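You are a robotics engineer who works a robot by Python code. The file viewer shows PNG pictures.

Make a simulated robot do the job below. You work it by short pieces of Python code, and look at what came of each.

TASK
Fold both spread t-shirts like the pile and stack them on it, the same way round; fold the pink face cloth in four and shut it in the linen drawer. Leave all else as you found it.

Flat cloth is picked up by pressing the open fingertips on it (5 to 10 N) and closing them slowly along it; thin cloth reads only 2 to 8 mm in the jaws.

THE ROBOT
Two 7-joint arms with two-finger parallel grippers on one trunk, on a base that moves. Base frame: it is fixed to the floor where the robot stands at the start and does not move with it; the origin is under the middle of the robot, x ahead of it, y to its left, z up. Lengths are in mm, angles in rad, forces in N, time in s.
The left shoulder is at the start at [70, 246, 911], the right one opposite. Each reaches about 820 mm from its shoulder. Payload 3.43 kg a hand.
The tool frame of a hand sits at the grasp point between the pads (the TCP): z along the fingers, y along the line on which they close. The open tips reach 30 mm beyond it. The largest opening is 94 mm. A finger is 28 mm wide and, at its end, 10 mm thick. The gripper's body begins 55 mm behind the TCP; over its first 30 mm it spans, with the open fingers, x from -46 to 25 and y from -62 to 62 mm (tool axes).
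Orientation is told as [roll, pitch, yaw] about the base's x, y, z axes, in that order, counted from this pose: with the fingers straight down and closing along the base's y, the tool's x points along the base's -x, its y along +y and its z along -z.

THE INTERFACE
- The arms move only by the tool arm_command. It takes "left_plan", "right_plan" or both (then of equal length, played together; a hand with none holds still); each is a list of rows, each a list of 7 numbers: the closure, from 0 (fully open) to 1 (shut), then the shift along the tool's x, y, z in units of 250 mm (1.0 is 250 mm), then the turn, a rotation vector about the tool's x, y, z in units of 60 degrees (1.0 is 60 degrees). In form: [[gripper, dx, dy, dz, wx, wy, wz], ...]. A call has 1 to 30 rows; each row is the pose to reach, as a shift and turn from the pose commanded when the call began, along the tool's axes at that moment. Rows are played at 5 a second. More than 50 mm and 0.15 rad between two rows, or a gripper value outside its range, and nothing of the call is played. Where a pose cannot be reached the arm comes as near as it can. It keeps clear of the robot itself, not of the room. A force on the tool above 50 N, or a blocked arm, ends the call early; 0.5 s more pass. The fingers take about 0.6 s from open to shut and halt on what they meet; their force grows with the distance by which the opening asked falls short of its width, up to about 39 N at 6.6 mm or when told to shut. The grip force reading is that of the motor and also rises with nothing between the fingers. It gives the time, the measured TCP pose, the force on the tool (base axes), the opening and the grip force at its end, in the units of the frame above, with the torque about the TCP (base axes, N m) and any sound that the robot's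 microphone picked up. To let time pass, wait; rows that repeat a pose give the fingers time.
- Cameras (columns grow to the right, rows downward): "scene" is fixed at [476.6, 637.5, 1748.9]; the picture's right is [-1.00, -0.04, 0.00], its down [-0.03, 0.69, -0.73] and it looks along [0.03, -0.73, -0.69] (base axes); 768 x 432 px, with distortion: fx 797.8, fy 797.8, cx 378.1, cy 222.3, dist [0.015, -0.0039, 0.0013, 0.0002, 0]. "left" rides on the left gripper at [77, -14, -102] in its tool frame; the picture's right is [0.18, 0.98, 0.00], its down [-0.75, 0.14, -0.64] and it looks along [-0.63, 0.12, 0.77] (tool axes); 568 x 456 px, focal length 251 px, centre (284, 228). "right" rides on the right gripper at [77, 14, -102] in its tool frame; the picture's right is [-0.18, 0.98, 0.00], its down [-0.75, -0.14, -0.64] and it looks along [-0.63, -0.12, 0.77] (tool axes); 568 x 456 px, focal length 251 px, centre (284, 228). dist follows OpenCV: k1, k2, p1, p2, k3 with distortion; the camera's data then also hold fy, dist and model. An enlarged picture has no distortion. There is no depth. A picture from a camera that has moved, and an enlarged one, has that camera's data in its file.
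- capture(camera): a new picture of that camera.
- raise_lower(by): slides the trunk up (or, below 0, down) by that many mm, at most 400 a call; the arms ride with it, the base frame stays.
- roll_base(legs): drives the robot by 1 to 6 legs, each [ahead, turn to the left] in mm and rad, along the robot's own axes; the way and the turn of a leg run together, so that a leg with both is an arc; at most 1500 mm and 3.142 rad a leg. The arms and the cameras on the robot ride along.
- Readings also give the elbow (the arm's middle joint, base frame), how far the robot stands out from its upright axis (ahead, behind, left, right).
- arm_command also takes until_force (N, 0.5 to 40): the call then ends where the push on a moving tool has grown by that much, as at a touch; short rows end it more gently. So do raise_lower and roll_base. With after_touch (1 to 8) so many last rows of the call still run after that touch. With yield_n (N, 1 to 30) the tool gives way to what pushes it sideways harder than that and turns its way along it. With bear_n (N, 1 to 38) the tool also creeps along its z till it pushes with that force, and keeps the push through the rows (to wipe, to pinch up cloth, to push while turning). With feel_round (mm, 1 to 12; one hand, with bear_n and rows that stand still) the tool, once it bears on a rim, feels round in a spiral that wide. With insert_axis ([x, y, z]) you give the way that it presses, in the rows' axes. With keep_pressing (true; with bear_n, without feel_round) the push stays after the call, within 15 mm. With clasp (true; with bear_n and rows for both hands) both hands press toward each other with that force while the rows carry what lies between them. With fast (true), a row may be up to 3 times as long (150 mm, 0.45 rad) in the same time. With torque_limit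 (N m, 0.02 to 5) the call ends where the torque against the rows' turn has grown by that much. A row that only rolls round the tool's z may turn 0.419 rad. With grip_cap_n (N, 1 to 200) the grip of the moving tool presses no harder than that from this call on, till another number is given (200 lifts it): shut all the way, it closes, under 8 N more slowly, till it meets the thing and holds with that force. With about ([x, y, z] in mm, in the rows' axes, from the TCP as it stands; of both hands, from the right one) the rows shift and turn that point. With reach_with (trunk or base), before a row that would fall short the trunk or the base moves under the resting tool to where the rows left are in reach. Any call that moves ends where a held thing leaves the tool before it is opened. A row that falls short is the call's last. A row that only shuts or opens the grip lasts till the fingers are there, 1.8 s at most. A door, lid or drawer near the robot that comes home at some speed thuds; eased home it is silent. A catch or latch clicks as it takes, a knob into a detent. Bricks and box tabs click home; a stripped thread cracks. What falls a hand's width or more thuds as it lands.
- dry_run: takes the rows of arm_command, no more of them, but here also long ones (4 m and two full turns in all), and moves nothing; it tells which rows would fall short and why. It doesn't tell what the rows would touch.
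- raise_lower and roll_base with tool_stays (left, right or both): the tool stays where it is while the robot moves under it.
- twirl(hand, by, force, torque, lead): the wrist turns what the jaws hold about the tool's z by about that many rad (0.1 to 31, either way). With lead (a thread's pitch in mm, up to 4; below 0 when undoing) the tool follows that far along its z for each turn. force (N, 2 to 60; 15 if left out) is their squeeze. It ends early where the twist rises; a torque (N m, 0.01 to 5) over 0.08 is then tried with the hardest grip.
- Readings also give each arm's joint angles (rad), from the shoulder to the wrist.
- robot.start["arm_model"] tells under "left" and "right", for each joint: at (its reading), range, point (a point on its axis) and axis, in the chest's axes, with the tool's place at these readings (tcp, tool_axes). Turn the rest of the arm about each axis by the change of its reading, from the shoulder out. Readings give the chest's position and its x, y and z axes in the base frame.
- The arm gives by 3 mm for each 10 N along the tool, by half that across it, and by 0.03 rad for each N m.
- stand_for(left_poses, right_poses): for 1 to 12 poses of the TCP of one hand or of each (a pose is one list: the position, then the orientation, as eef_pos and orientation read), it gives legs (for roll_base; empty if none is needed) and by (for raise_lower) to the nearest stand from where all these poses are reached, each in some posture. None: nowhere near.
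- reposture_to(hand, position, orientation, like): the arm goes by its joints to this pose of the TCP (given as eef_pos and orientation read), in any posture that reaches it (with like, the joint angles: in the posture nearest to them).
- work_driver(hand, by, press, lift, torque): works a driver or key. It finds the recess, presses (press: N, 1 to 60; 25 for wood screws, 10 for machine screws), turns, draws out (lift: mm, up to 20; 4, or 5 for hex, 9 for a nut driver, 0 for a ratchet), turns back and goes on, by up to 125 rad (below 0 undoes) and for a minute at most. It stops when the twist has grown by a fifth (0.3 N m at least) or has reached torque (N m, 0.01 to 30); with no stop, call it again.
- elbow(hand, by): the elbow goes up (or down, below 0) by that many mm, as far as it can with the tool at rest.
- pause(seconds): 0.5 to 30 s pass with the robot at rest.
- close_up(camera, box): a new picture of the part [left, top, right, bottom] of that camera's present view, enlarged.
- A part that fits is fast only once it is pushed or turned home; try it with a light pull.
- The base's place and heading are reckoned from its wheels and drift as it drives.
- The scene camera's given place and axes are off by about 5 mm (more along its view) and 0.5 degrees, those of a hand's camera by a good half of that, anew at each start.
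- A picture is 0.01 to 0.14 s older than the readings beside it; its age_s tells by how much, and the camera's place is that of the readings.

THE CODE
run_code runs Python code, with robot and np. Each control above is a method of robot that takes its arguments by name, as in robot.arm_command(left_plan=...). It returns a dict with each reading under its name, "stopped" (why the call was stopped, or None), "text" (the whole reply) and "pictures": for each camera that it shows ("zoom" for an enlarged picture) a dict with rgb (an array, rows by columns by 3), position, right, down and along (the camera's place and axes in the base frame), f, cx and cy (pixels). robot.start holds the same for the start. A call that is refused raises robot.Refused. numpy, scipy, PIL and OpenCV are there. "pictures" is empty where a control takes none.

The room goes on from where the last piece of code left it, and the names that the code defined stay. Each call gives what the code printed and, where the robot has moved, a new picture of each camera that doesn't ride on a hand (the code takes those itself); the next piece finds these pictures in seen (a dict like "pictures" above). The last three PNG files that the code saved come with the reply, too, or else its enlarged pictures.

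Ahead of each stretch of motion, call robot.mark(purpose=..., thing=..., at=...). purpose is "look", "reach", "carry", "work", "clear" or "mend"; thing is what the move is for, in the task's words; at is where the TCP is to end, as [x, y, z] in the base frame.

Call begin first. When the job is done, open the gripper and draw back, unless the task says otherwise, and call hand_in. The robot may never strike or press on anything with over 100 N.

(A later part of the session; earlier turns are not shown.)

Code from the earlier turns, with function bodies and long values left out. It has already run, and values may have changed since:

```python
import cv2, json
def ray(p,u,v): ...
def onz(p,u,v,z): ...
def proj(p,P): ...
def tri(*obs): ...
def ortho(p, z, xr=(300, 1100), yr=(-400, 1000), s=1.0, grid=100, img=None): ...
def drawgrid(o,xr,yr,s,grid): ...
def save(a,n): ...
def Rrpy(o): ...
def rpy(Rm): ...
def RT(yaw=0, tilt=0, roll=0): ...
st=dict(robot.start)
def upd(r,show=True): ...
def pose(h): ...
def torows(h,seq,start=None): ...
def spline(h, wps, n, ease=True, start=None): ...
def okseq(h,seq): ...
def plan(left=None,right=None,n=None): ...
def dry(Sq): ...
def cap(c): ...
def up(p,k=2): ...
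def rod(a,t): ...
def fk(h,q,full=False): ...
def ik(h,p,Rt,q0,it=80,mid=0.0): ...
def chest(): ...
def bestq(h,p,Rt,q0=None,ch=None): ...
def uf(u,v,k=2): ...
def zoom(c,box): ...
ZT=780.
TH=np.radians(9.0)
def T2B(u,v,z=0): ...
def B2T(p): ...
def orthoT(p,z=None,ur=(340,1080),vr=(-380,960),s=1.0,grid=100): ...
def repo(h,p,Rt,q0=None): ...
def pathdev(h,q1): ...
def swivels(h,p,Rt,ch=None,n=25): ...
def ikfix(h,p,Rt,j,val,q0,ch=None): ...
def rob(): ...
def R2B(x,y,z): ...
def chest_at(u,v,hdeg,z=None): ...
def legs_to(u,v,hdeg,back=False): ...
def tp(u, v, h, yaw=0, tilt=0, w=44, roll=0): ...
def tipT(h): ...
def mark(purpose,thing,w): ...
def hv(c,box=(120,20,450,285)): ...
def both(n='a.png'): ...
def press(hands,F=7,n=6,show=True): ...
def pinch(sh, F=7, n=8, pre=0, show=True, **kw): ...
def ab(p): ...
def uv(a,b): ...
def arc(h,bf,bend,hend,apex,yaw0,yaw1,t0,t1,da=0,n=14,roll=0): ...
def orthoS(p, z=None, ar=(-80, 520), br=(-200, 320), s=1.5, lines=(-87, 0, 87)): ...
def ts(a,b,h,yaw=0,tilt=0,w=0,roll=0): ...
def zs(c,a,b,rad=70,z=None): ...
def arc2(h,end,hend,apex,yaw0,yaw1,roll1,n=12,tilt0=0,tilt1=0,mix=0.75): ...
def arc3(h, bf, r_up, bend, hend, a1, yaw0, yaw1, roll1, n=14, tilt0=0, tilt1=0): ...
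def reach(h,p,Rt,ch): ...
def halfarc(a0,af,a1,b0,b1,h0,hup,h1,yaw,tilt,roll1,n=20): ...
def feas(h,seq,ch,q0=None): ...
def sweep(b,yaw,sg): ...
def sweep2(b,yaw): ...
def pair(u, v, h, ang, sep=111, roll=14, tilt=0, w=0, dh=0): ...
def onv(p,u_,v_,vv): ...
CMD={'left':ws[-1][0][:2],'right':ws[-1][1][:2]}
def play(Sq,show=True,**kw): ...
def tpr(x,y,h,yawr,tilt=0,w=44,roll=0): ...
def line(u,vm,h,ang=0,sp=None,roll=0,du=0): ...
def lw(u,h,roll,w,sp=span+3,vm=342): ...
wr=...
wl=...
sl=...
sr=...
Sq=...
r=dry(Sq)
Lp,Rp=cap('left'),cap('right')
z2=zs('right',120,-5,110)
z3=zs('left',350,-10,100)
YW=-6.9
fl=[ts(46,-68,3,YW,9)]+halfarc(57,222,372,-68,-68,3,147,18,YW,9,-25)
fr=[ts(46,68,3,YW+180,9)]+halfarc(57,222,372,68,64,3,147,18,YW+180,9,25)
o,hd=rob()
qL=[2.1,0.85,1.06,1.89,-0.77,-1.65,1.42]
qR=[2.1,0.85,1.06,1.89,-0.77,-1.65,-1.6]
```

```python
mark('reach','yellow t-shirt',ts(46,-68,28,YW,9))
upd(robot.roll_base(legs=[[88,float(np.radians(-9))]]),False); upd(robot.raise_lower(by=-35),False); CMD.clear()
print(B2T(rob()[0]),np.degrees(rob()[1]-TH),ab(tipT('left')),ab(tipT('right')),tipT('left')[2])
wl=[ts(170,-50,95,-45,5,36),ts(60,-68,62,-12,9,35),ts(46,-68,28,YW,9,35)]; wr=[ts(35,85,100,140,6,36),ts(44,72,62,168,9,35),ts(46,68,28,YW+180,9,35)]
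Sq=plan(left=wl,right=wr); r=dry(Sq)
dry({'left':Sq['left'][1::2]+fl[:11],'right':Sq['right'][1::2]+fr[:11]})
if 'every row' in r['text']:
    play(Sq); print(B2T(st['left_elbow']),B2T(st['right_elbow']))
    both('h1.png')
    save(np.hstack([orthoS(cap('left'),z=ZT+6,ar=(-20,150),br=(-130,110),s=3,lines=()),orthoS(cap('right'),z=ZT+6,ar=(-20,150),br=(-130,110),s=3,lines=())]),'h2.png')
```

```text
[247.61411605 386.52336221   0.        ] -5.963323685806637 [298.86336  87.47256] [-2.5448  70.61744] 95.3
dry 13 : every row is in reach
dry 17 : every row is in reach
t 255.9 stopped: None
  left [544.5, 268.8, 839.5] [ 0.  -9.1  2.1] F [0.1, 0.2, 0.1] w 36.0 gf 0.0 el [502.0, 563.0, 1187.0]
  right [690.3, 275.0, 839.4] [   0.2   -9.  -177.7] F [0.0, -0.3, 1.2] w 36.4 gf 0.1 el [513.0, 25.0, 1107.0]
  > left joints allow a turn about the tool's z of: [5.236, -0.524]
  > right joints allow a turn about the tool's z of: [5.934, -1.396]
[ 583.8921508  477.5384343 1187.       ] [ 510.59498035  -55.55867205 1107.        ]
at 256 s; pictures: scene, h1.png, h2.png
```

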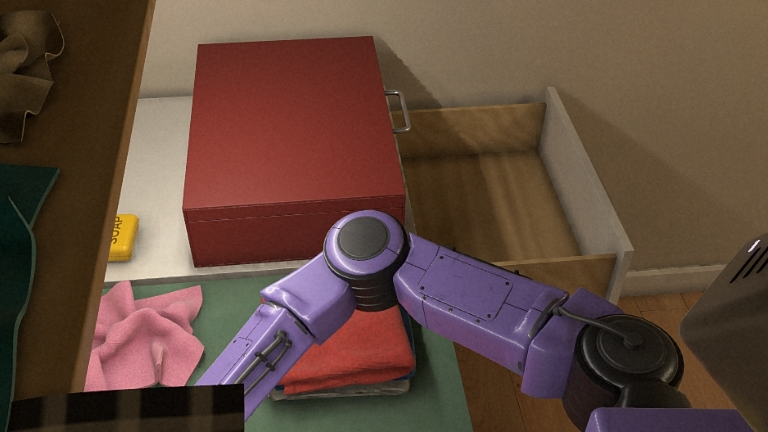

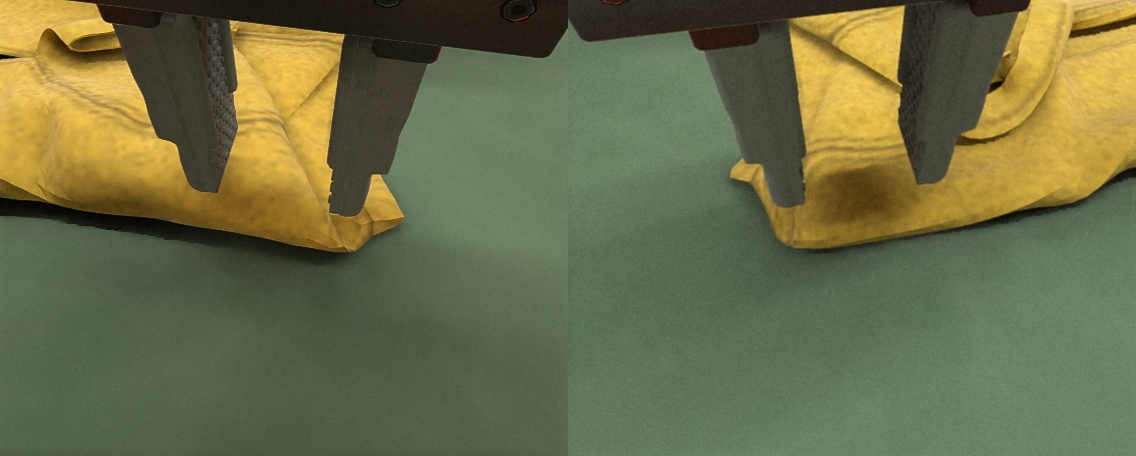

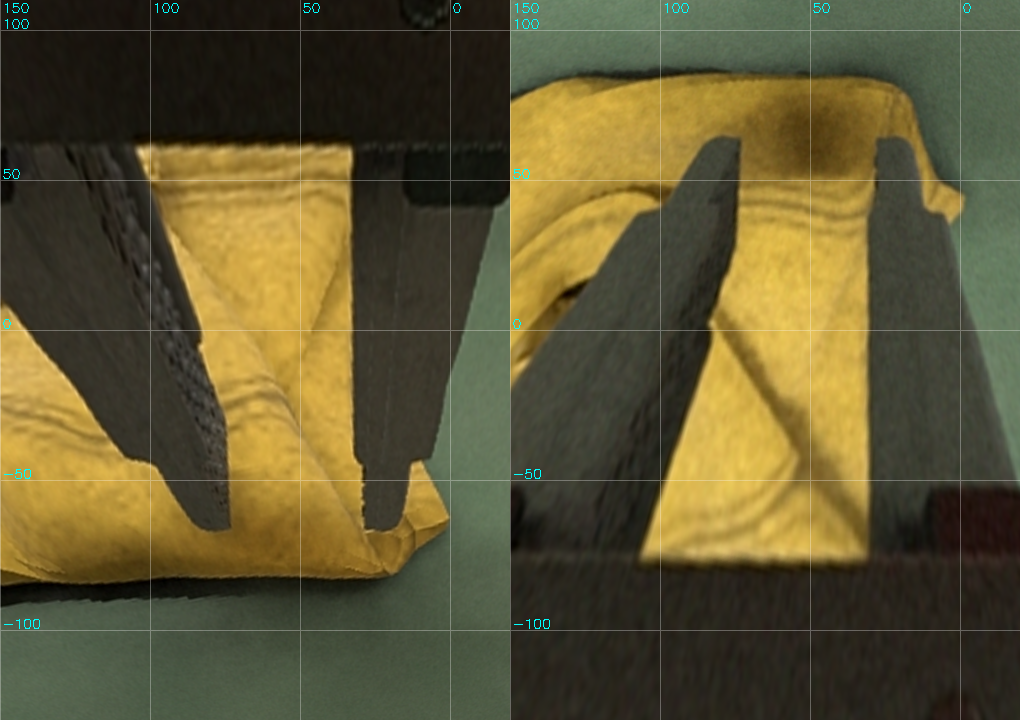

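```python
Sq=plan(left=[ts(42,-68,10,YW,9,38)],right=[ts(42,70,10,YW+180,9,38)],n=2)
mark('work','yellow t-shirt',Sq['left'][-1]); play(Sq,show=False)
pinch({'left':13,'right':-13},F=9,pre=6,n=7); CMD.clear()
both('h1.png')
al,ar_=ab(tipT('left')),ab(tipT('right')); print(al,ar_)
fl=halfarc(al[0],218,372,al[1],-70,3,155,18,YW,9,-25); fr=halfarc(ar_[0],218,372,ar_[1],66,3,155,18,YW+180,9,25)
if min(st['left_grip_width'],st['right_grip_width'])>2.3:
    Sq={'left':fl[:7],'right':fr[:7]}; r=dry(Sq); assert 'every row' in r['text']
    play(Sq); print(B2T(st['left_elbow']),B2T(st['right_elbow']))
    save(np.hstack([up(cap('left'),1),up(cap('right'),1)]),'h2.png')
```

```text
t 260.4 stopped: None
  left [546.3, 275.6, 814.2] [-0.2 -9.1  2.3] F [0.8, -5.5, 9.2] w 5.3 gf 6.5 el [509.0, 569.0, 1165.0]
  right [690.1, 280.8, 814.6] [   0.2   -8.5 -178.5] F [0.1, -5.3, 8.1] w 6.0 gf 8.4 el [517.0, 32.0, 1096.0]
  > left joints allow a turn about the tool's z of: [5.236, -0.873]
  > right joints allow a turn about the tool's z of: [5.934, -1.396]
[array([587.4, 186.1,   4.6]), array([721.1, 169.9,   4.9])]
[ 52.51528 -66.38288] [52.47592 68.29848]
dry 7 : every row is in reach
t 262.7 stopped: None
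  left [543.3, 361.5, 942.8] [-7.8 -8.9  2.1] F [1.3, -0.3, -0.3] w 3.2 gf 38.8 el [499.0, 700.0, 1246.0]
  right [687.3, 365.9, 943.4] [   7.7   -9.3 -177.7] F [-0.7, -0.3, 0.3] w 5.1 gf 5.0 el [543.0, 108.0, 1172.0]
  > left joints allow a turn about the tool's z of: [5.411, -1.745]
  > right joints allow a turn about the tool's z of: [4.712, -2.094]
[ 602.36060749  613.32104036 1246.        ] [ 553.20969117   21.72642627 1172.        ]
at 263 s; pictures: scene, h1.png, h2.png
```

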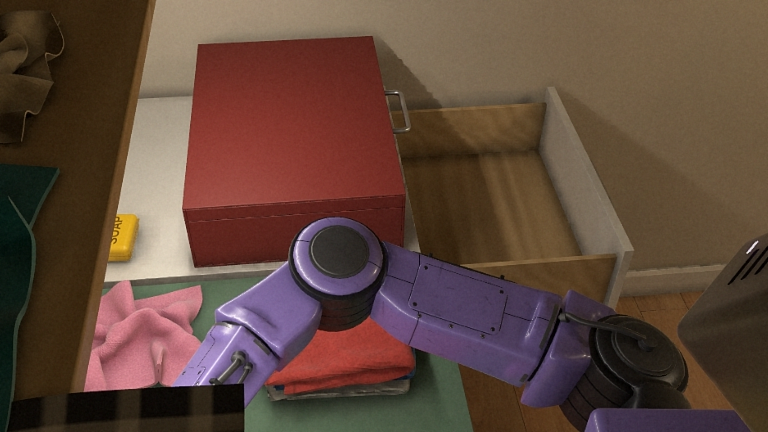

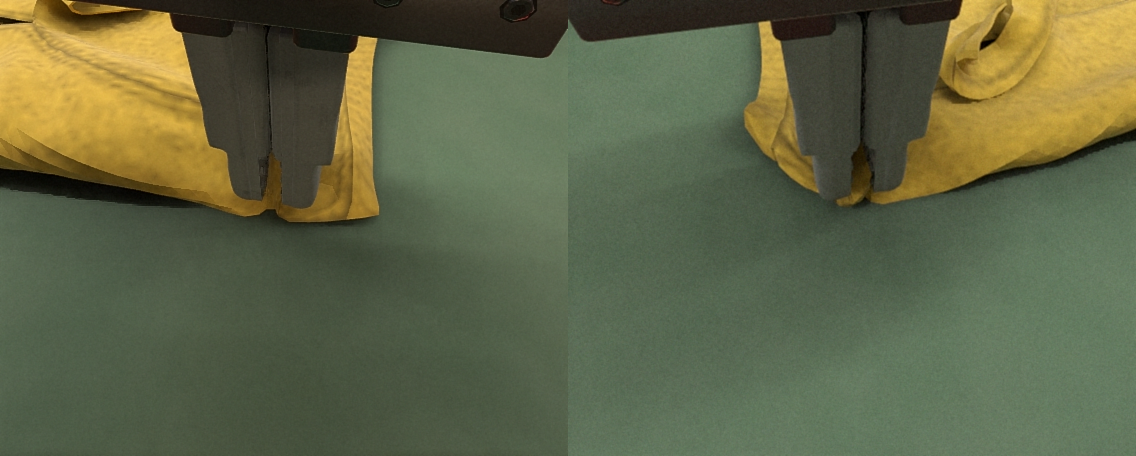

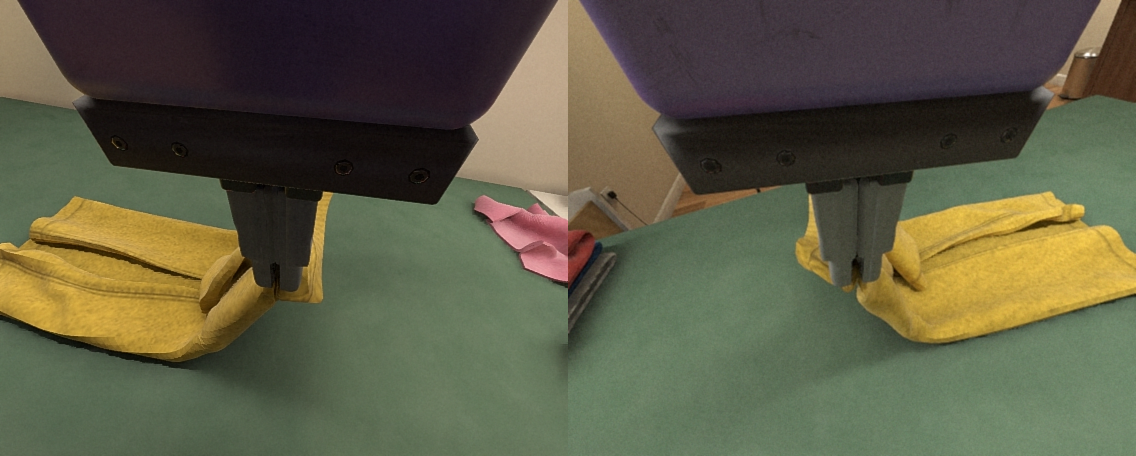

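```python
Sq={'left':fl[7:10],'right':fr[7:10]}; r=dry(Sq); assert 'every row' in r['text']
play(Sq,show=False); print(B2T(st['left_elbow']),B2T(st['right_elbow']))
upd(robot.roll_base(legs=[[0,float(np.radians(25))]],tool_stays='both')); CMD.clear()
print(B2T(rob()[0]),np.degrees(rob()[1]-TH),ab(tipT('left')),ab(tipT('right')),B2T(st['left_elbow']),B2T(st['right_elbow']))
save(np.hstack([orthoS(cap('left'),z=ZT+4,ar=(120,490),br=(-130,130),s=1.5,lines=()),orthoS(cap('right'),z=ZT+4,ar=(120,490),br=(-130,130),s=1.5,lines=())]),'h1.png')
save(np.hstack([up(cap('left'),1),up(cap('right'),1)]),'h2.png')
Sq={'left':fl[10:]+[ts(465,-68,12,YW,9)],'right':fr[10:]+[ts(465,64,12,YW+180,9)]}
r=dry(Sq)
```

```text
dry 3 : every row is in reach
[ 585.83056059  726.2978413  1239.        ] [ 571.19046483  116.07520357 1189.        ]
t 269.0 stopped: None
  left [539.3, 449.9, 967.7] [-12.9  -8.7   2.6] F [0.7, 0.7, 0.0] w 3.2 gf 39.2 el [372.0, 790.0, 1218.0]
  right [682.5, 456.3, 967.8] [  12.6   -9.  -177.3] F [-0.8, -0.1, 0.4] w 4.9 gf 4.5 el [633.0, 177.0, 1203.0]
[249.57293031 384.18818626   0.        ] 19.418706638488832 [220.33104 -67.22584] [221.55832  67.10096] [ 491.00329008  722.08016808 1218.        ] [ 652.89561991   75.79781991 1203.        ]
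dry 11 : every row is in reach
at 269 s; pictures: scene, h1.png, h2.png
```

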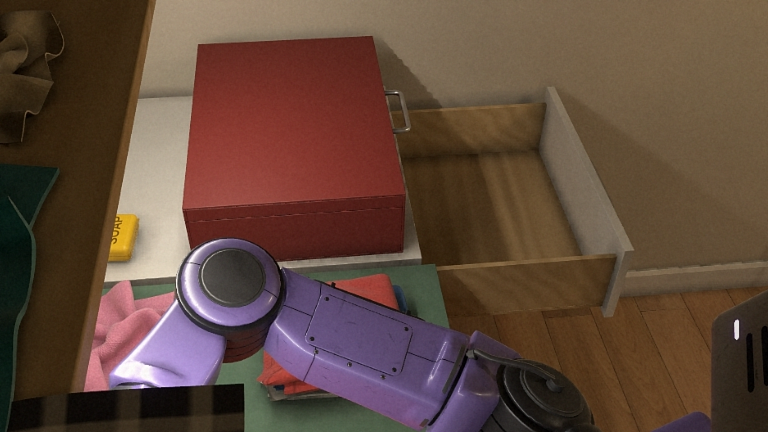

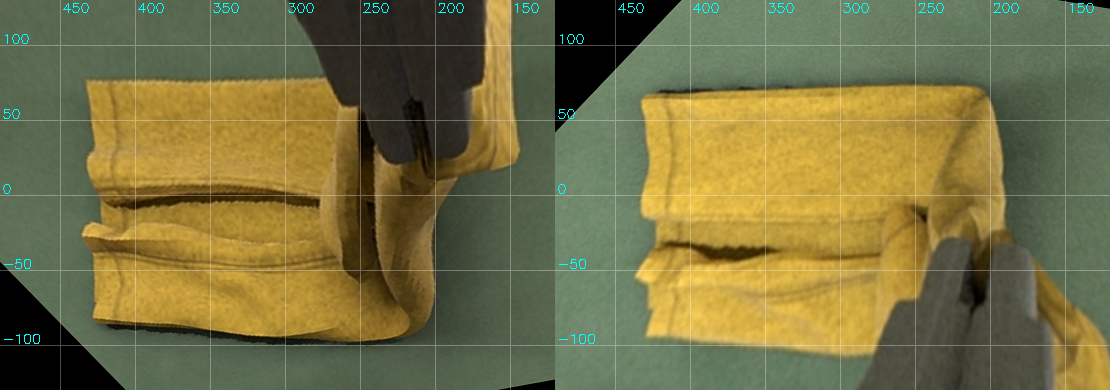

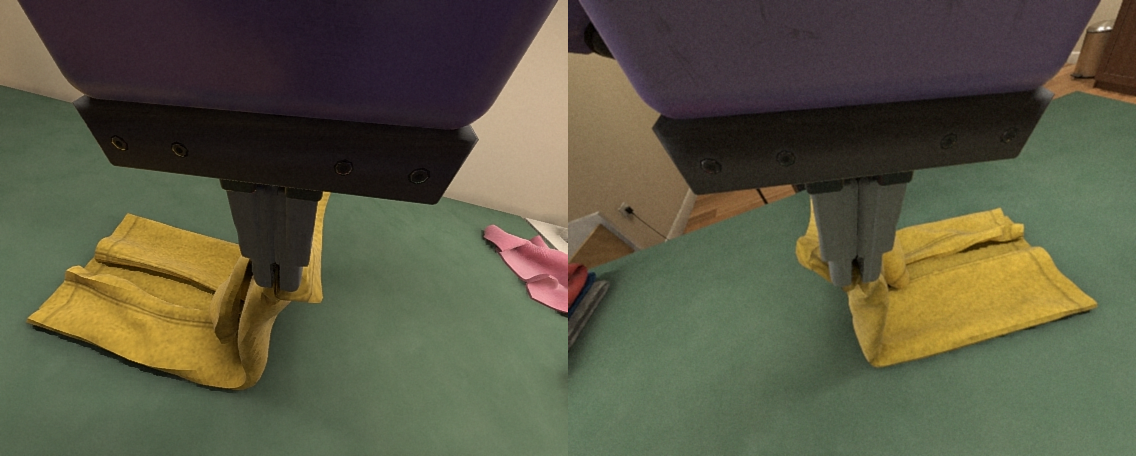

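```python
fl=halfarc(52,220,380,-58,-76,3,155,18,YW,9,-25); fr=halfarc(52,221,380,76,59,3,155,18,YW+180,9,25)
Sq={'left':fl[10:],'right':fr[10:]}
r=dry(Sq); assert 'every row' in r['text']
mark('work','yellow t-shirt',fl[-1]); play(Sq); print(B2T(st['right_elbow']))
save(np.hstack([orthoS(cap('left'),z=ZT+10,ar=(170,490),br=(-130,130),s=1.6,lines=()),orthoS(cap('right'),z=ZT+10,ar=(170,490),br=(-130,130),s=1.6,lines=())]),'h1.png')
top=np.hstack([up(cap('left'),1),up(cap('right'),1)])
def sweep(a0,b,yaw,sg):
    return [ts(a0+da,b,h,yaw,9,w,sg*ro) for da,h,w,ro in((1,16,14,22),(3,15,16,18),(14,14,16,13),(28,14,16,8),(42,13,16,4),(56,13,16,0),(70,12,16,0),(84,12,16,0),(96,15,18,0))]
Sq={'left':sweep(380,-74,YW,-1),'right':sweep(380,57,YW+180,1)}
r=dry(Sq); assert 'every row' in r['text']
play(Sq)
save(np.vstack([top,np.hstack([up(cap('left'),1),up(cap('right'),1)])]),'h2.png')
```

```text
dry 10 : every row is in reach
t 271.9 stopped: None
  left [524.4, 615.4, 831.6] [-25.   -9.1   2.2] F [1.8, 1.8, 2.3] w 3.1 gf 39.1 el [269.0, 923.0, 1101.0]
  right [667.8, 620.2, 831.8] [  25.    -9.1 -177.7] F [-0.8, -1.3, 0.8] w 4.9 gf 4.2 el [604.0, 398.0, 1115.0]
  > left joints allow a turn about the tool's z of: [4.189, -3.84]
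  > right joints allow a turn about the tool's z of: [3.84, -2.269]
[ 658.82467481  298.61354267 1115.        ]
dry 9 : every row is in reach
t 274.3 stopped: None
  left [522.7, 698.5, 827.0] [ 0.2 -9.1  1.9] F [0.9, -0.3, -0.6] w 19.0 gf 0.0 el [276.0, 918.1, 1145.0]
  right [664.1, 704.0, 826.3] [ 1.00e-01 -8.70e+00 -1.78e+02] F [0.3, 0.0, 0.4] w 19.0 gf 0.2 el [607.0, 392.0, 1100.0]
  > left joints allow a turn about the tool's z of: [4.363, -1.745]
  > right joints allow a turn about the tool's z of: [4.887, -1.745]
at 274 s; pictures: scene, h1.png, h2.png
```

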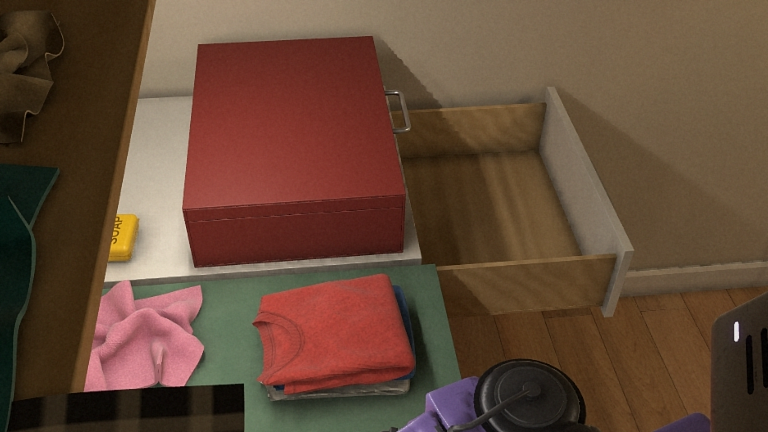

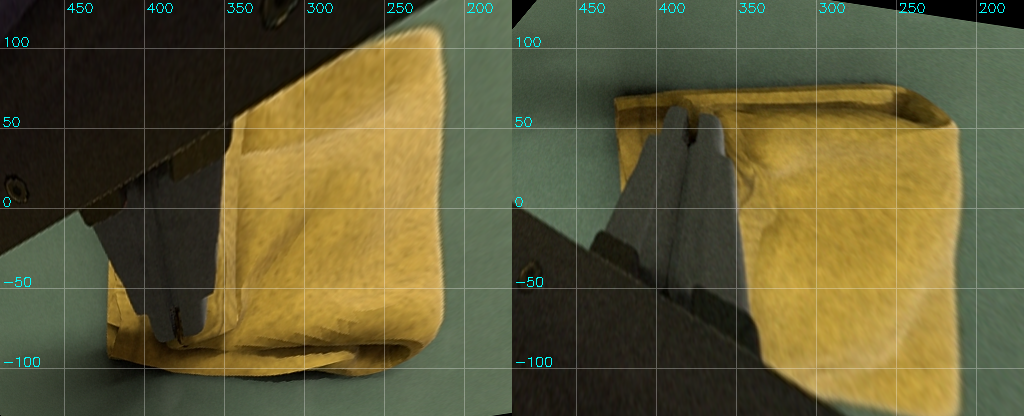

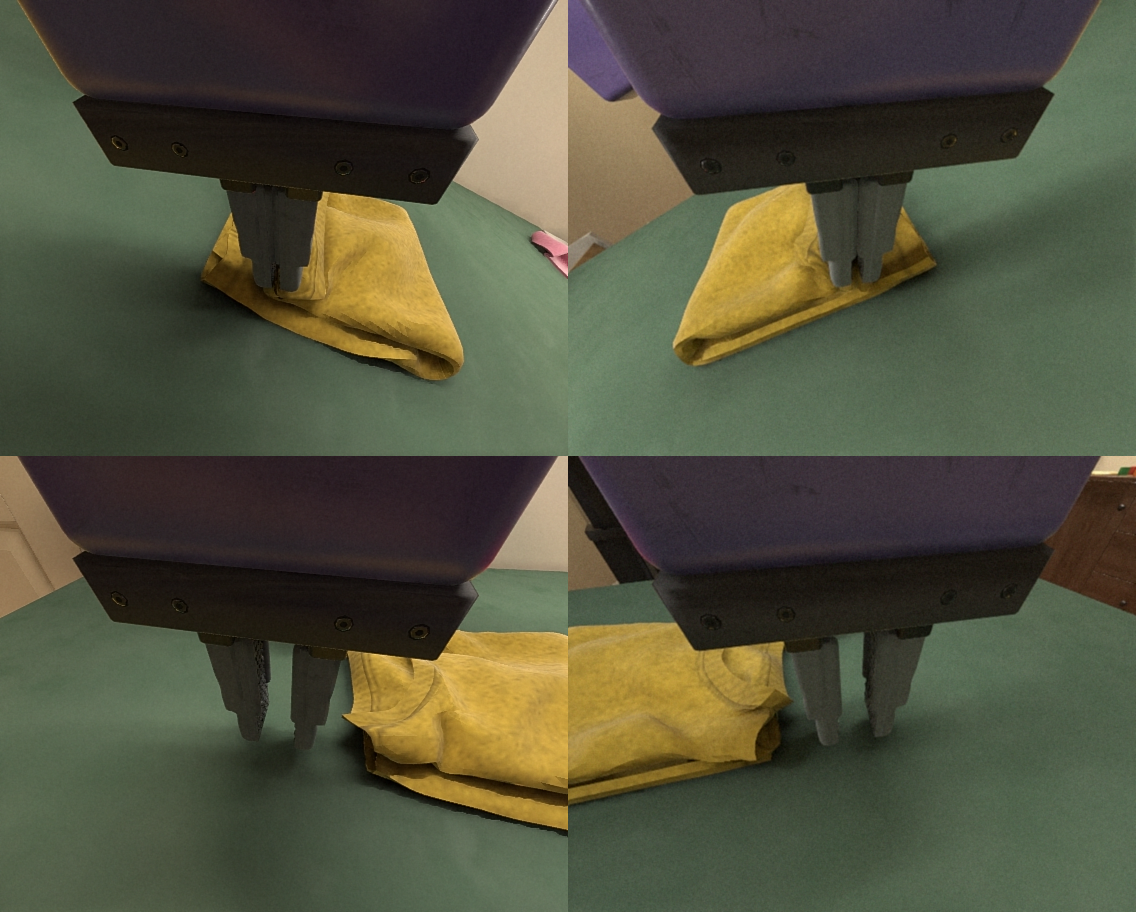

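```python
mark('reach','folded yellow t-shirt',ts(385,-85,32,YW-90,0,50,12))
Sq=plan(left=[ts(478,-76,45,YW-3,7,30),ts(440,-55,90,YW-35,3,48,5)],right=[ts(478,60,45,YW+177,7,30),ts(440,105,90,YW+145,3,46,5)],n=6)
r=dry(Sq); assert 'every row' in r['text']
play(Sq,show=False)
upd(robot.roll_base(legs=[[-42,0]]),False); CMD.clear()
o1=np.hstack([orthoS(cap('left'),z=ZT+15,ar=(170,490),br=(-150,130),s=1.6,lines=()),orthoS(cap('right'),z=ZT+15,ar=(170,490),br=(-150,130),s=1.6,lines=())])
Sq=plan(left=[ts(400,-85,62,YW-72,0,50,10),ts(384,-80,36,YW-90,0,50,12)],right=[ts(400,60,62,YW+108,0,48,10),ts(384,52,36,YW+90,0,48,12)])
r=dry(Sq); assert 'every row' in r['text']
play(Sq); print(B2T(rob()[0]),B2T(st['left_elbow']),B2T(st['right_elbow']))
save(o1,'h3.png'); both('h1.png')
save(np.hstack([orthoS(cap('left'),z=ZT+5,ar=(310,480),br=(-150,110),s=3,lines=()),orthoS(cap('right'),z=ZT+5,ar=(310,480),br=(-150,110),s=3,lines=())]),'h2.png')
```

```text
dry 6 : every row is in reach
dry 8 : every row is in reach
t 280.1 stopped: None
  left [519.6, 606.6, 852.3] [ 12.    0.  -87.9] F [0.7, 0.0, 0.5] w 48.1 gf 0.1 el [286.0, 866.0, 1121.0]
  right [663.9, 611.7, 852.0] [12.1  0.  92.2] F [0.1, 0.6, 0.9] w 49.0 gf 0.1 el [593.0, 321.0, 1161.0]
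  > left joints allow a turn about the tool's z of: [2.967, -3.142]
  > right joints allow a turn about the tool's z of: [3.491, -3.316]
[208.95410625 371.28349207   0.        ] [ 417.95111214  810.59784595 1121.        ] [ 635.91464925  224.28231956 1161.        ]
at 280 s; pictures: scene, h3.png, h1.png, h2.png
```

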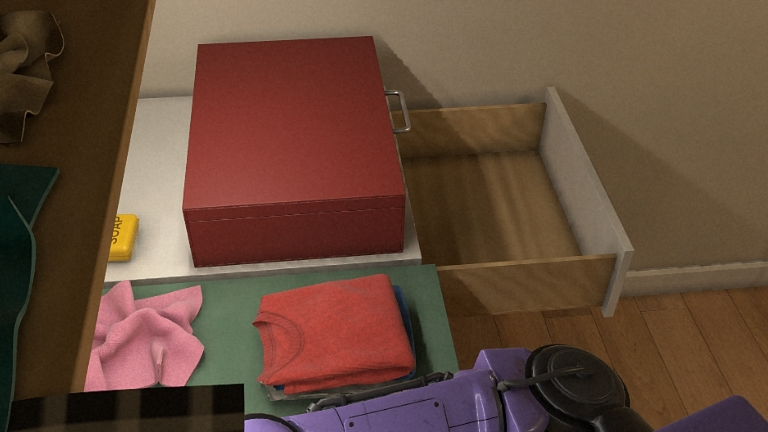

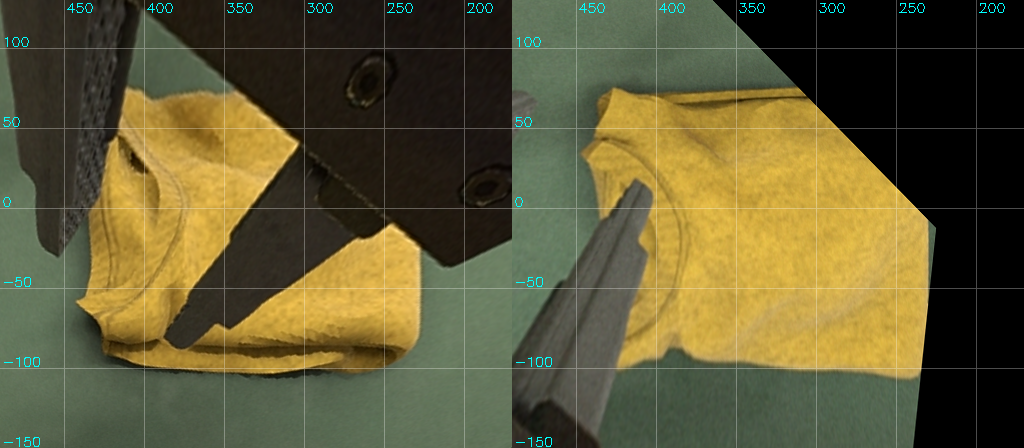

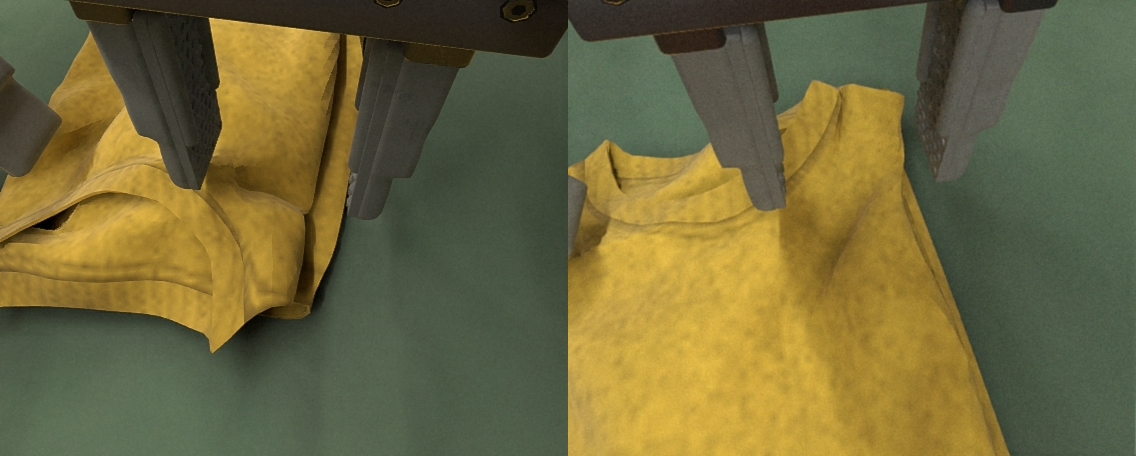

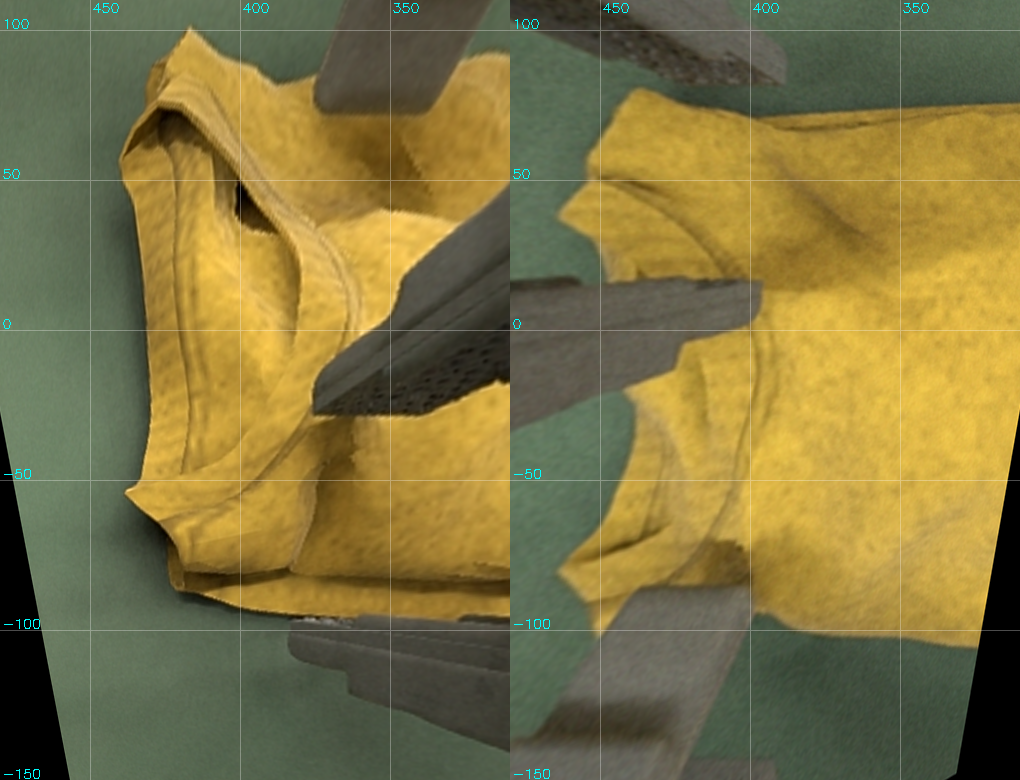

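```python
def side(bc,w,yaw,sh,a=381):
    return [ts(a,bc,22,yaw,0,w,12),ts(a,bc,8,yaw,0,w,12),ts(a,bc,0.5,yaw,0,w,12)]+[ts(a,bc+sh*k/9,0.0,yaw,0,w*(1-k/9),12) for k in range(1,10)]+[ts(a,bc+sh,0.5,yaw,0,0,12)]*2
Sq={'left':side(-78,47,YW-90,16),'right':side(56,43,YW+90,-14)}
r=dry(Sq); assert 'every row' in r['text']
mark('work','folded yellow t-shirt',Sq['left'][-1]); play(Sq)
al,ar_=ab(tipT('left')),ab(tipT('right')); print(al,ar_)
both('h1.png')
```

```text
dry 14 : every row is in reach
t 283.2 stopped: None
  left [533.8, 603.0, 816.3] [ 12.3  -0.1 -87.8] F [-5.9, 0.5, 11.8] w 7.0 gf 13.0 el [297.0, 855.0, 1099.0]
  right [653.7, 608.8, 817.5] [11.6 -0.1 92. ] F [4.3, 0.6, 10.5] w 6.5 gf 13.4 el [594.0, 325.0, 1149.0]
  > left joints allow a turn about the tool's z of: [2.793, -3.142]
  > right joints allow a turn about the tool's z of: [3.665, -3.316]
[380.23384 -65.19848] [381.65664  42.41112]
at 283 s; pictures: scene, h1.png
```

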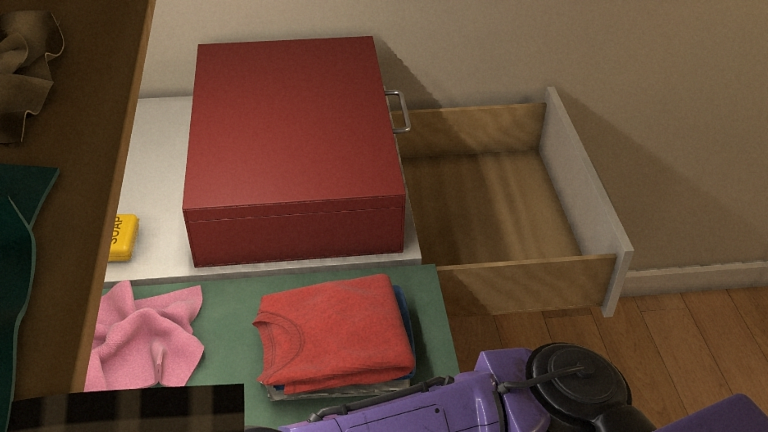

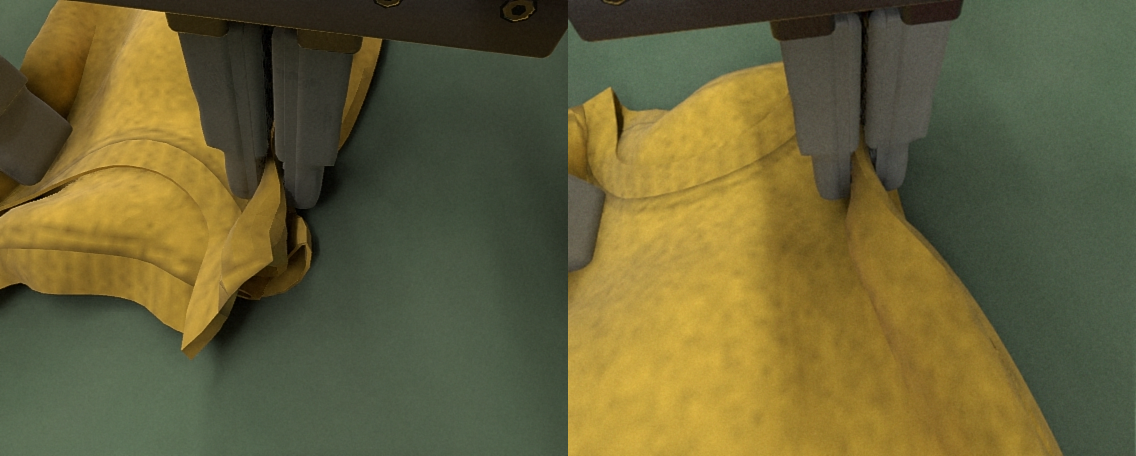

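```python
wl=[ts(374,-66,50,YW-90,0,0,13),ts(345,-70,120,YW-90,0,0,14),ts(300,-115,205,YW-90,0,0,14)]
wr=[ts(374,45,50,YW+90,0,0,13),ts(345,42,120,YW+90,0,0,14),ts(300,-3,205,YW+90,0,0,14)]
Sq=plan(left=wl,right=wr,n=10); r=dry(Sq); assert 'every row' in r['text']
mark('carry','folded yellow t-shirt',tp(592,-135,70,-180,0,0,14))
play({h:s[:5] for h,s in Sq.items()},show=False)
top=np.hstack([up(cap('left'),1),up(cap('right'),1)]); print(st['left_grip_width'],st['right_grip_width'],B2T(st['left_elbow']),B2T(st['right_elbow']))
if min(st['left_grip_width'],st['right_grip_width'])>5.5:
    play({h:s[5:] for h,s in Sq.items()}); print(B2T(st['left_elbow']),B2T(st['right_elbow']))
save(np.vstack([top,np.hstack([up(cap('left'),1),up(cap('right'),1)])]),'h1.png')
def simlegs(legs):
    o,hd=rob(); p=B2T(o)[:2]; a=hd-TH
    for d,t in legs:
        for k in range(50):
            a+=t/100; p=p+d/50*np.array([np.cos(a),np.sin(a)]); a+=t/100
        print(p.round(),round(np.degrees(a),1))
legs=[[-170,0],[-70,float(np.radians(-32))],[70,float(np.radians(-19))],[125,float(np.radians(3))]]; simlegs(legs)
```

```text
dry 10 : every row is in reach
4.8 6.1 [ 429.63774794  788.49756217 1161.        ] [ 630.53760608  177.54809862 1210.        ]
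[ 48. 315.] 19.2
[-21. 312.] -12.8
[ 44. 285.] -31.8
[152. 222.] -28.8
at 285 s; pictures: scene, h1.png
```

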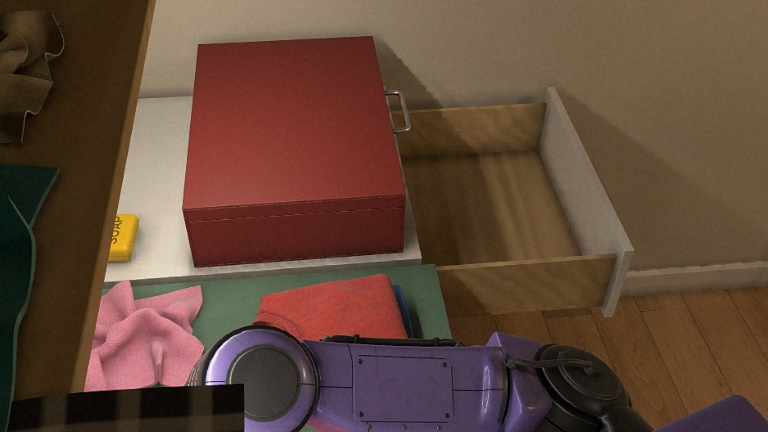

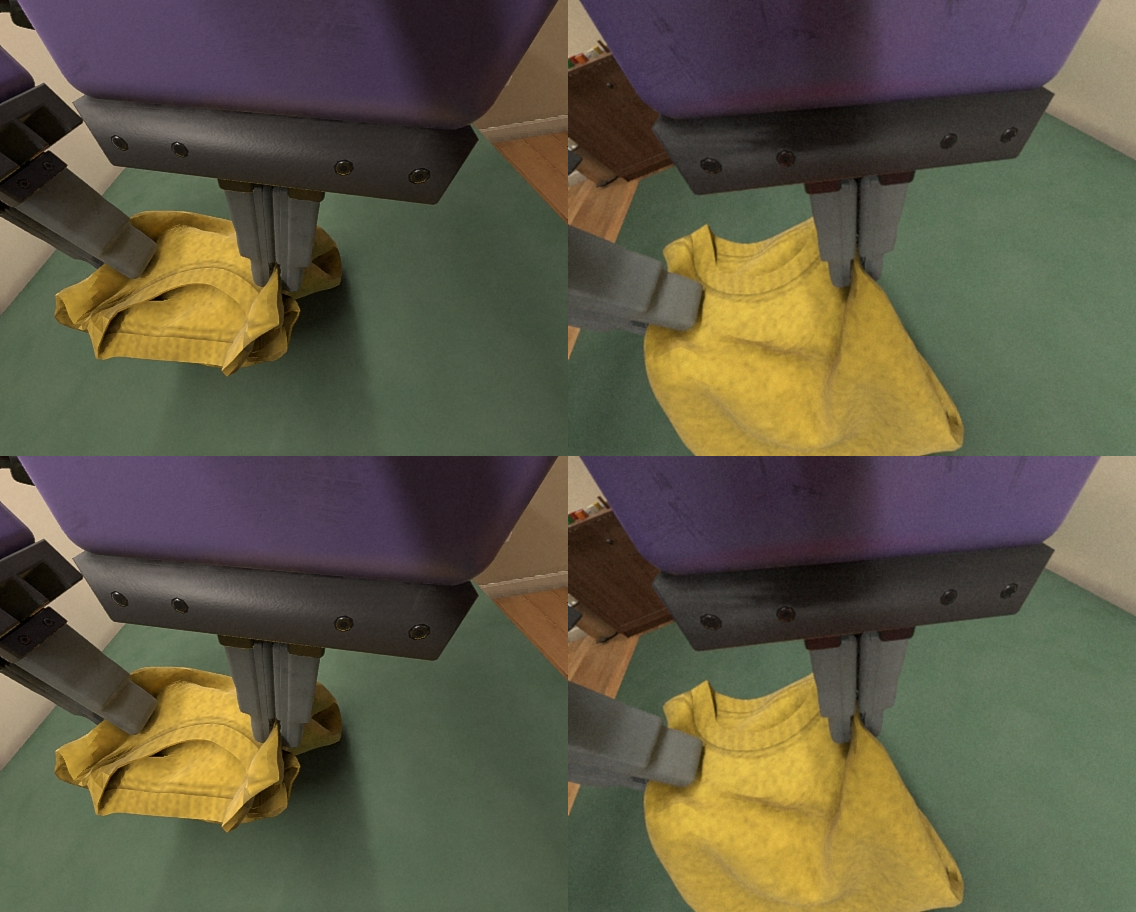

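```python
a=zoom('left',[215,85,365,205]); b=zoom('right',[190,100,370,245])
save(np.hstack([cv2.resize(a['rgb'][::-1,::-1],(568,456)),cv2.resize(b['rgb'][::-1,::-1],(568,456))]),'h1.png')
r=upd(robot.pause(seconds=0.5)); print(tipT('left'),tipT('right'))
```

```text
t 285.7 stopped: None
  left [530.0, 570.7, 924.7] [ 13.7  -0.2 -87.6] F [0.4, -0.4, -0.2] w 4.8 gf 39.3 el [302.0, 846.0, 1161.0]
  right [655.9, 575.5, 925.1] [13.8  0.2 92.1] F [0.0, -0.4, 0.1] w 6.1 gf 12.0 el [595.0, 275.0, 1210.0]
[619.8 479.9 115.6] [730.7 466.6 116. ]
at 286 s; pictures: scene, h1.png
```

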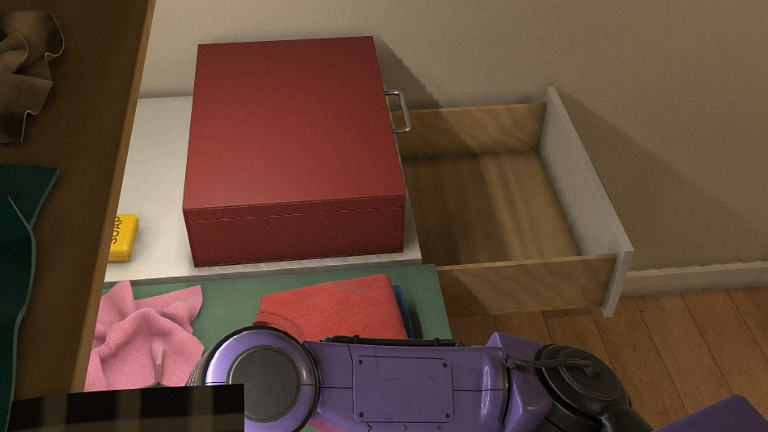

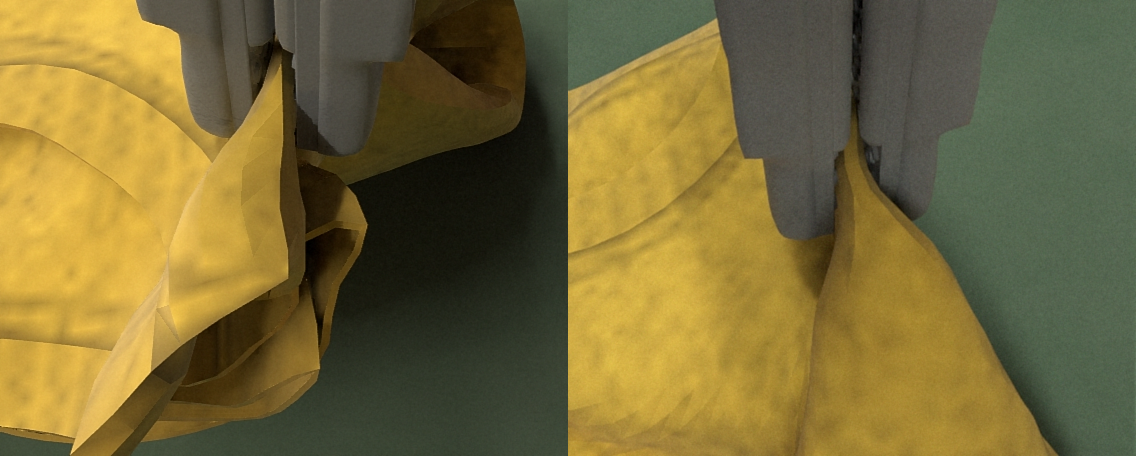

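```python
play({h:s[5:] for h,s in Sq.items()}); print(B2T(st['left_elbow']),B2T(st['right_elbow']))
a=zoom('left',[215,85,365,205]); save(np.hstack([cv2.resize(a['rgb'][::-1,::-1],(568,456)),up(cap('right'),1)]),'h1.png')
```

```text
t 287.1 stopped: None
  left [484.8, 520.8, 1016.4] [ 14.3   0.4 -88. ] F [0.5, 0.2, 0.0] w 4.8 gf 39.1 el [297.0, 821.0, 1231.0]
  right [612.3, 525.3, 1016.8] [14.1 -0.1 92. ] F [-0.2, -0.1, 0.6] w 6.1 gf 11.4 el [576.0, 208.0, 1266.0]
  > left joints allow a turn about the tool's z of: [3.84, -3.84]
  > right joints allow a turn about the tool's z of: [3.665, -4.189]
[ 421.77613295  764.43109151 1231.        ] [ 601.44685291  115.33292298 1266.        ]
at 287 s; pictures: scene, h1.png
```

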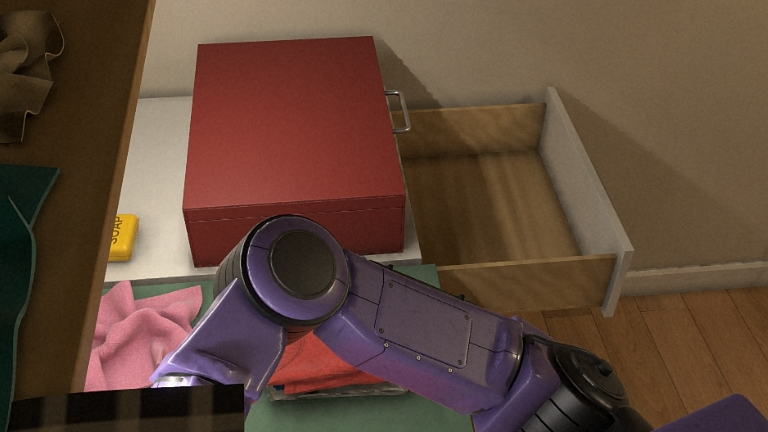

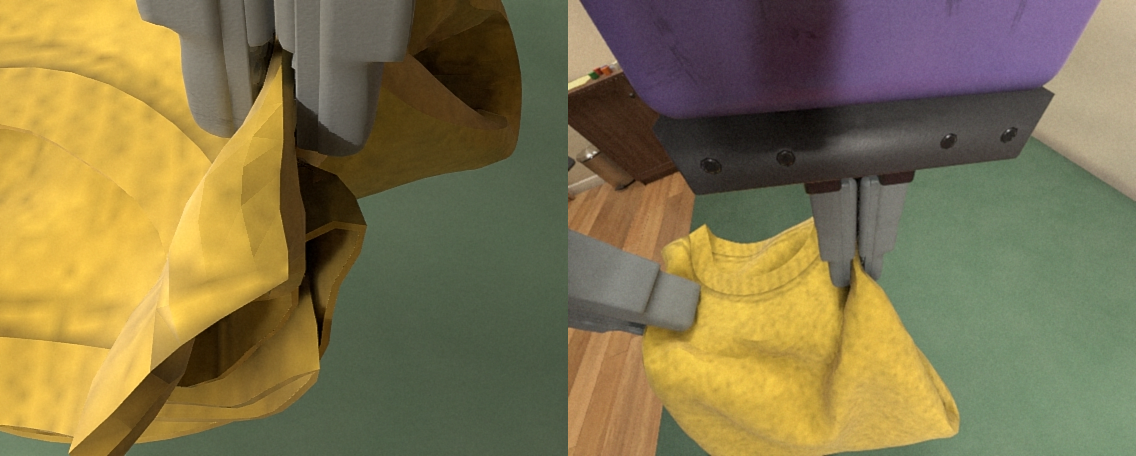

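```python
print(rob(), tipT('left'), tipT('right'))
print(legs)
p=cap('scene'); save(p['rgb'],'h1.png')
```

```text
(array([148.3, 399.4,   0. ]), 0.492) [567.7 437.8 207.3] [679.7 424.  207.7]
[[-170, 0], [-70, -0.5585053606381855], [70, -0.33161255787892263], [125, 0.05235987755982989]]
at 287 s; pictures: h1.png
```

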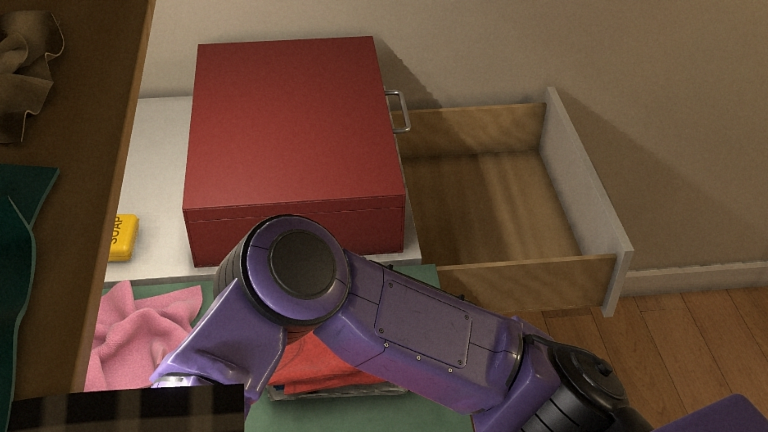

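```python
o,hd=rob()
print({k:v for k,v in st.items() if 'stands' in k or 'elbow' in k or 'chest' in k or 'trunk' in k})
def inrob(P):
    o,hd=rob(); d=np.array(P,float)-o; c,s=np.cos(hd),np.sin(hd); return np.array([c*d[0]+s*d[1],-s*d[0]+c*d[1],d[2]])
pts={'lt':inrob(pose('left')[0]),'rt':inrob(pose('right')[0]),'le':inrob(st['left_elbow']),'re':inrob(st['right_elbow'])}
print(pts)
def sweep(legs,pts):
    o,hd=rob(); p=B2T(o)[:2]; a=hd-TH
    for d,t in legs:
        for k in range(50):
            a+=t/100; p=p+d/50*np.array([np.cos(a),np.sin(a)]); a+=t/100
            if k in(24,49):
                Rm=np.array([[np.cos(a),-np.sin(a)],[np.sin(a),np.cos(a)]])
                print(p.round(),round(np.degrees(a),1),{n:(p+Rm@q[:2]).round().tolist() for n,q in pts.items()})
sweep(legs,pts)
a,b=both('h2.png')
```

```text
{'left_elbow': [297.0, 821.0, 1231.0], 'right_elbow': [576.0, 208.0, 1266.0], 'trunk travel left (down, up)': [-697.0, 143.0], 'stands out': [570.0, 270.0, 360.0, 450.0], 'chest position': [146.6, 399.6, 1117.6], 'chest axes': [[0.8795, 0.4758, 0.0003], [-0.4758, 0.8795, 0.0001], [-0.0002, -0.0002, 1.0]]}
{'lt': array([ 353.93578093,  -51.95837734, 1016.4       ]), 'rt': array([ 468.43873914, -108.22179851, 1016.8       ]), 'le': array([ 330.22212982,  301.3496225 , 1231.        ]), 're': array([ 286.55506413, -370.73905273, 1266.        ])}
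[129. 343.] 19.2 {'lt': [480.0, 411.0], 'rt': [607.0, 395.0], 'le': [341.0, 736.0], 're': [521.0, 87.0]}
[ 48. 315.] 19.2 {'lt': [400.0, 383.0], 'rt': [526.0, 367.0], 'le': [261.0, 709.0], 're': [441.0, 59.0]}
[ 14. 309.] 3.2 {'lt': [370.0, 276.0], 'rt': [488.0, 227.0], 'le': [327.0, 628.0], 're': [321.0, -46.0]}
[-21. 312.] -12.8 {'lt': [313.0, 182.0], 'rt': [412.0, 102.0], 'le': [368.0, 532.0], 're': [177.0, -113.0]}
[ 13. 301.] -22.3 {'lt': [320.0, 119.0], 'rt': [405.0, 23.0], 'le': [433.0, 454.0], 're': [137.0, -151.0]}
[ 44. 285.] -31.8 {'lt': [317.0, 54.0], 'rt': [385.0, -54.0], 'le': [483.0, 367.0], 're': [92.0, -181.0]}
[ 97. 253.] -30.3 {'lt': [377.0, 29.0], 'rt': [447.0, -77.0], 'le': [535.0, 346.0], 're': [158.0, -212.0]}
[152. 222.] -28.8 {'lt': [437.0, 6.0], 'rt': [510.0, -99.0], 'le': [586.0, 327.0], 're': [224.0, -241.0]}
at 287 s; pictures: h2.png
```

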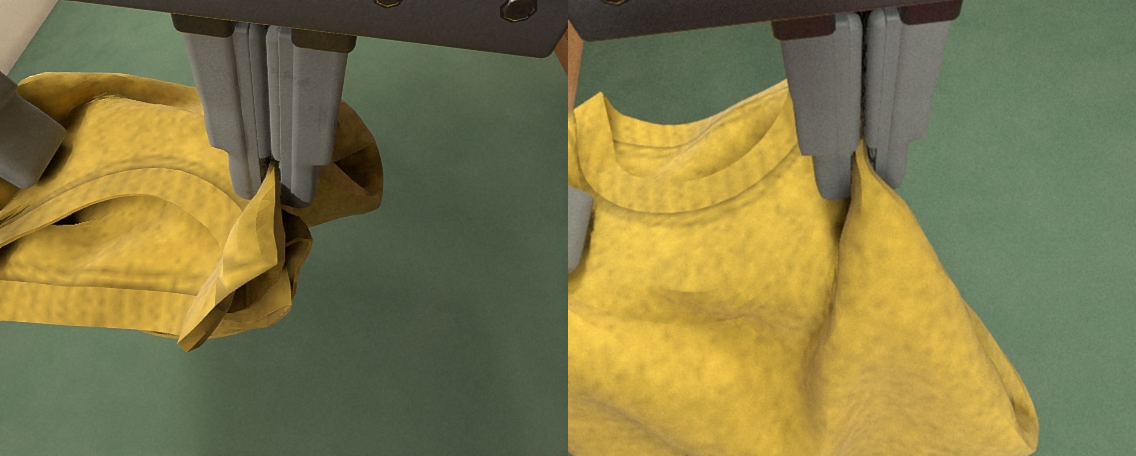

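```python
robot.mark(purpose='carry',thing='yellow t-shirt',at=[float(x) for x in T2B(510,-99,1016)])
r=robot.roll_base(legs=legs); upd(r); CMD.clear()
o,hd=rob(); print(B2T(o),np.degrees(hd-TH),tipT('left'),tipT('right'))
L3=cap('left'); R3=cap('right')
save(np.hstack([up(L3,1.3),up(R3,1.3)]),'h1.png')
S3=cap('scene')
save(orthoT(S3,ZT+45,(380,760),(-340,20),2,50),'h2.png')
```

```text
t 292.8 stopped: None
  left [428.4, 71.6, 1015.6] [  14.1    0.2 -136.6] F [0.7, -0.6, -0.1] w 4.6 gf 39.4 el [526.0, 413.0, 1228.0]
  right [516.4, -20.1, 1015.6] [14.1  0.  43.6] F [-0.3, -0.8, 0.3] w 4.9 gf 39.6 el [253.0, -204.0, 1266.0]
[147.01234562 221.83333887   0.        ] -29.05352282957881 [438.6  -2.3 206.5] [502.7 -94.6 206.5]
at 293 s; pictures: scene, h1.png, h2.png
```

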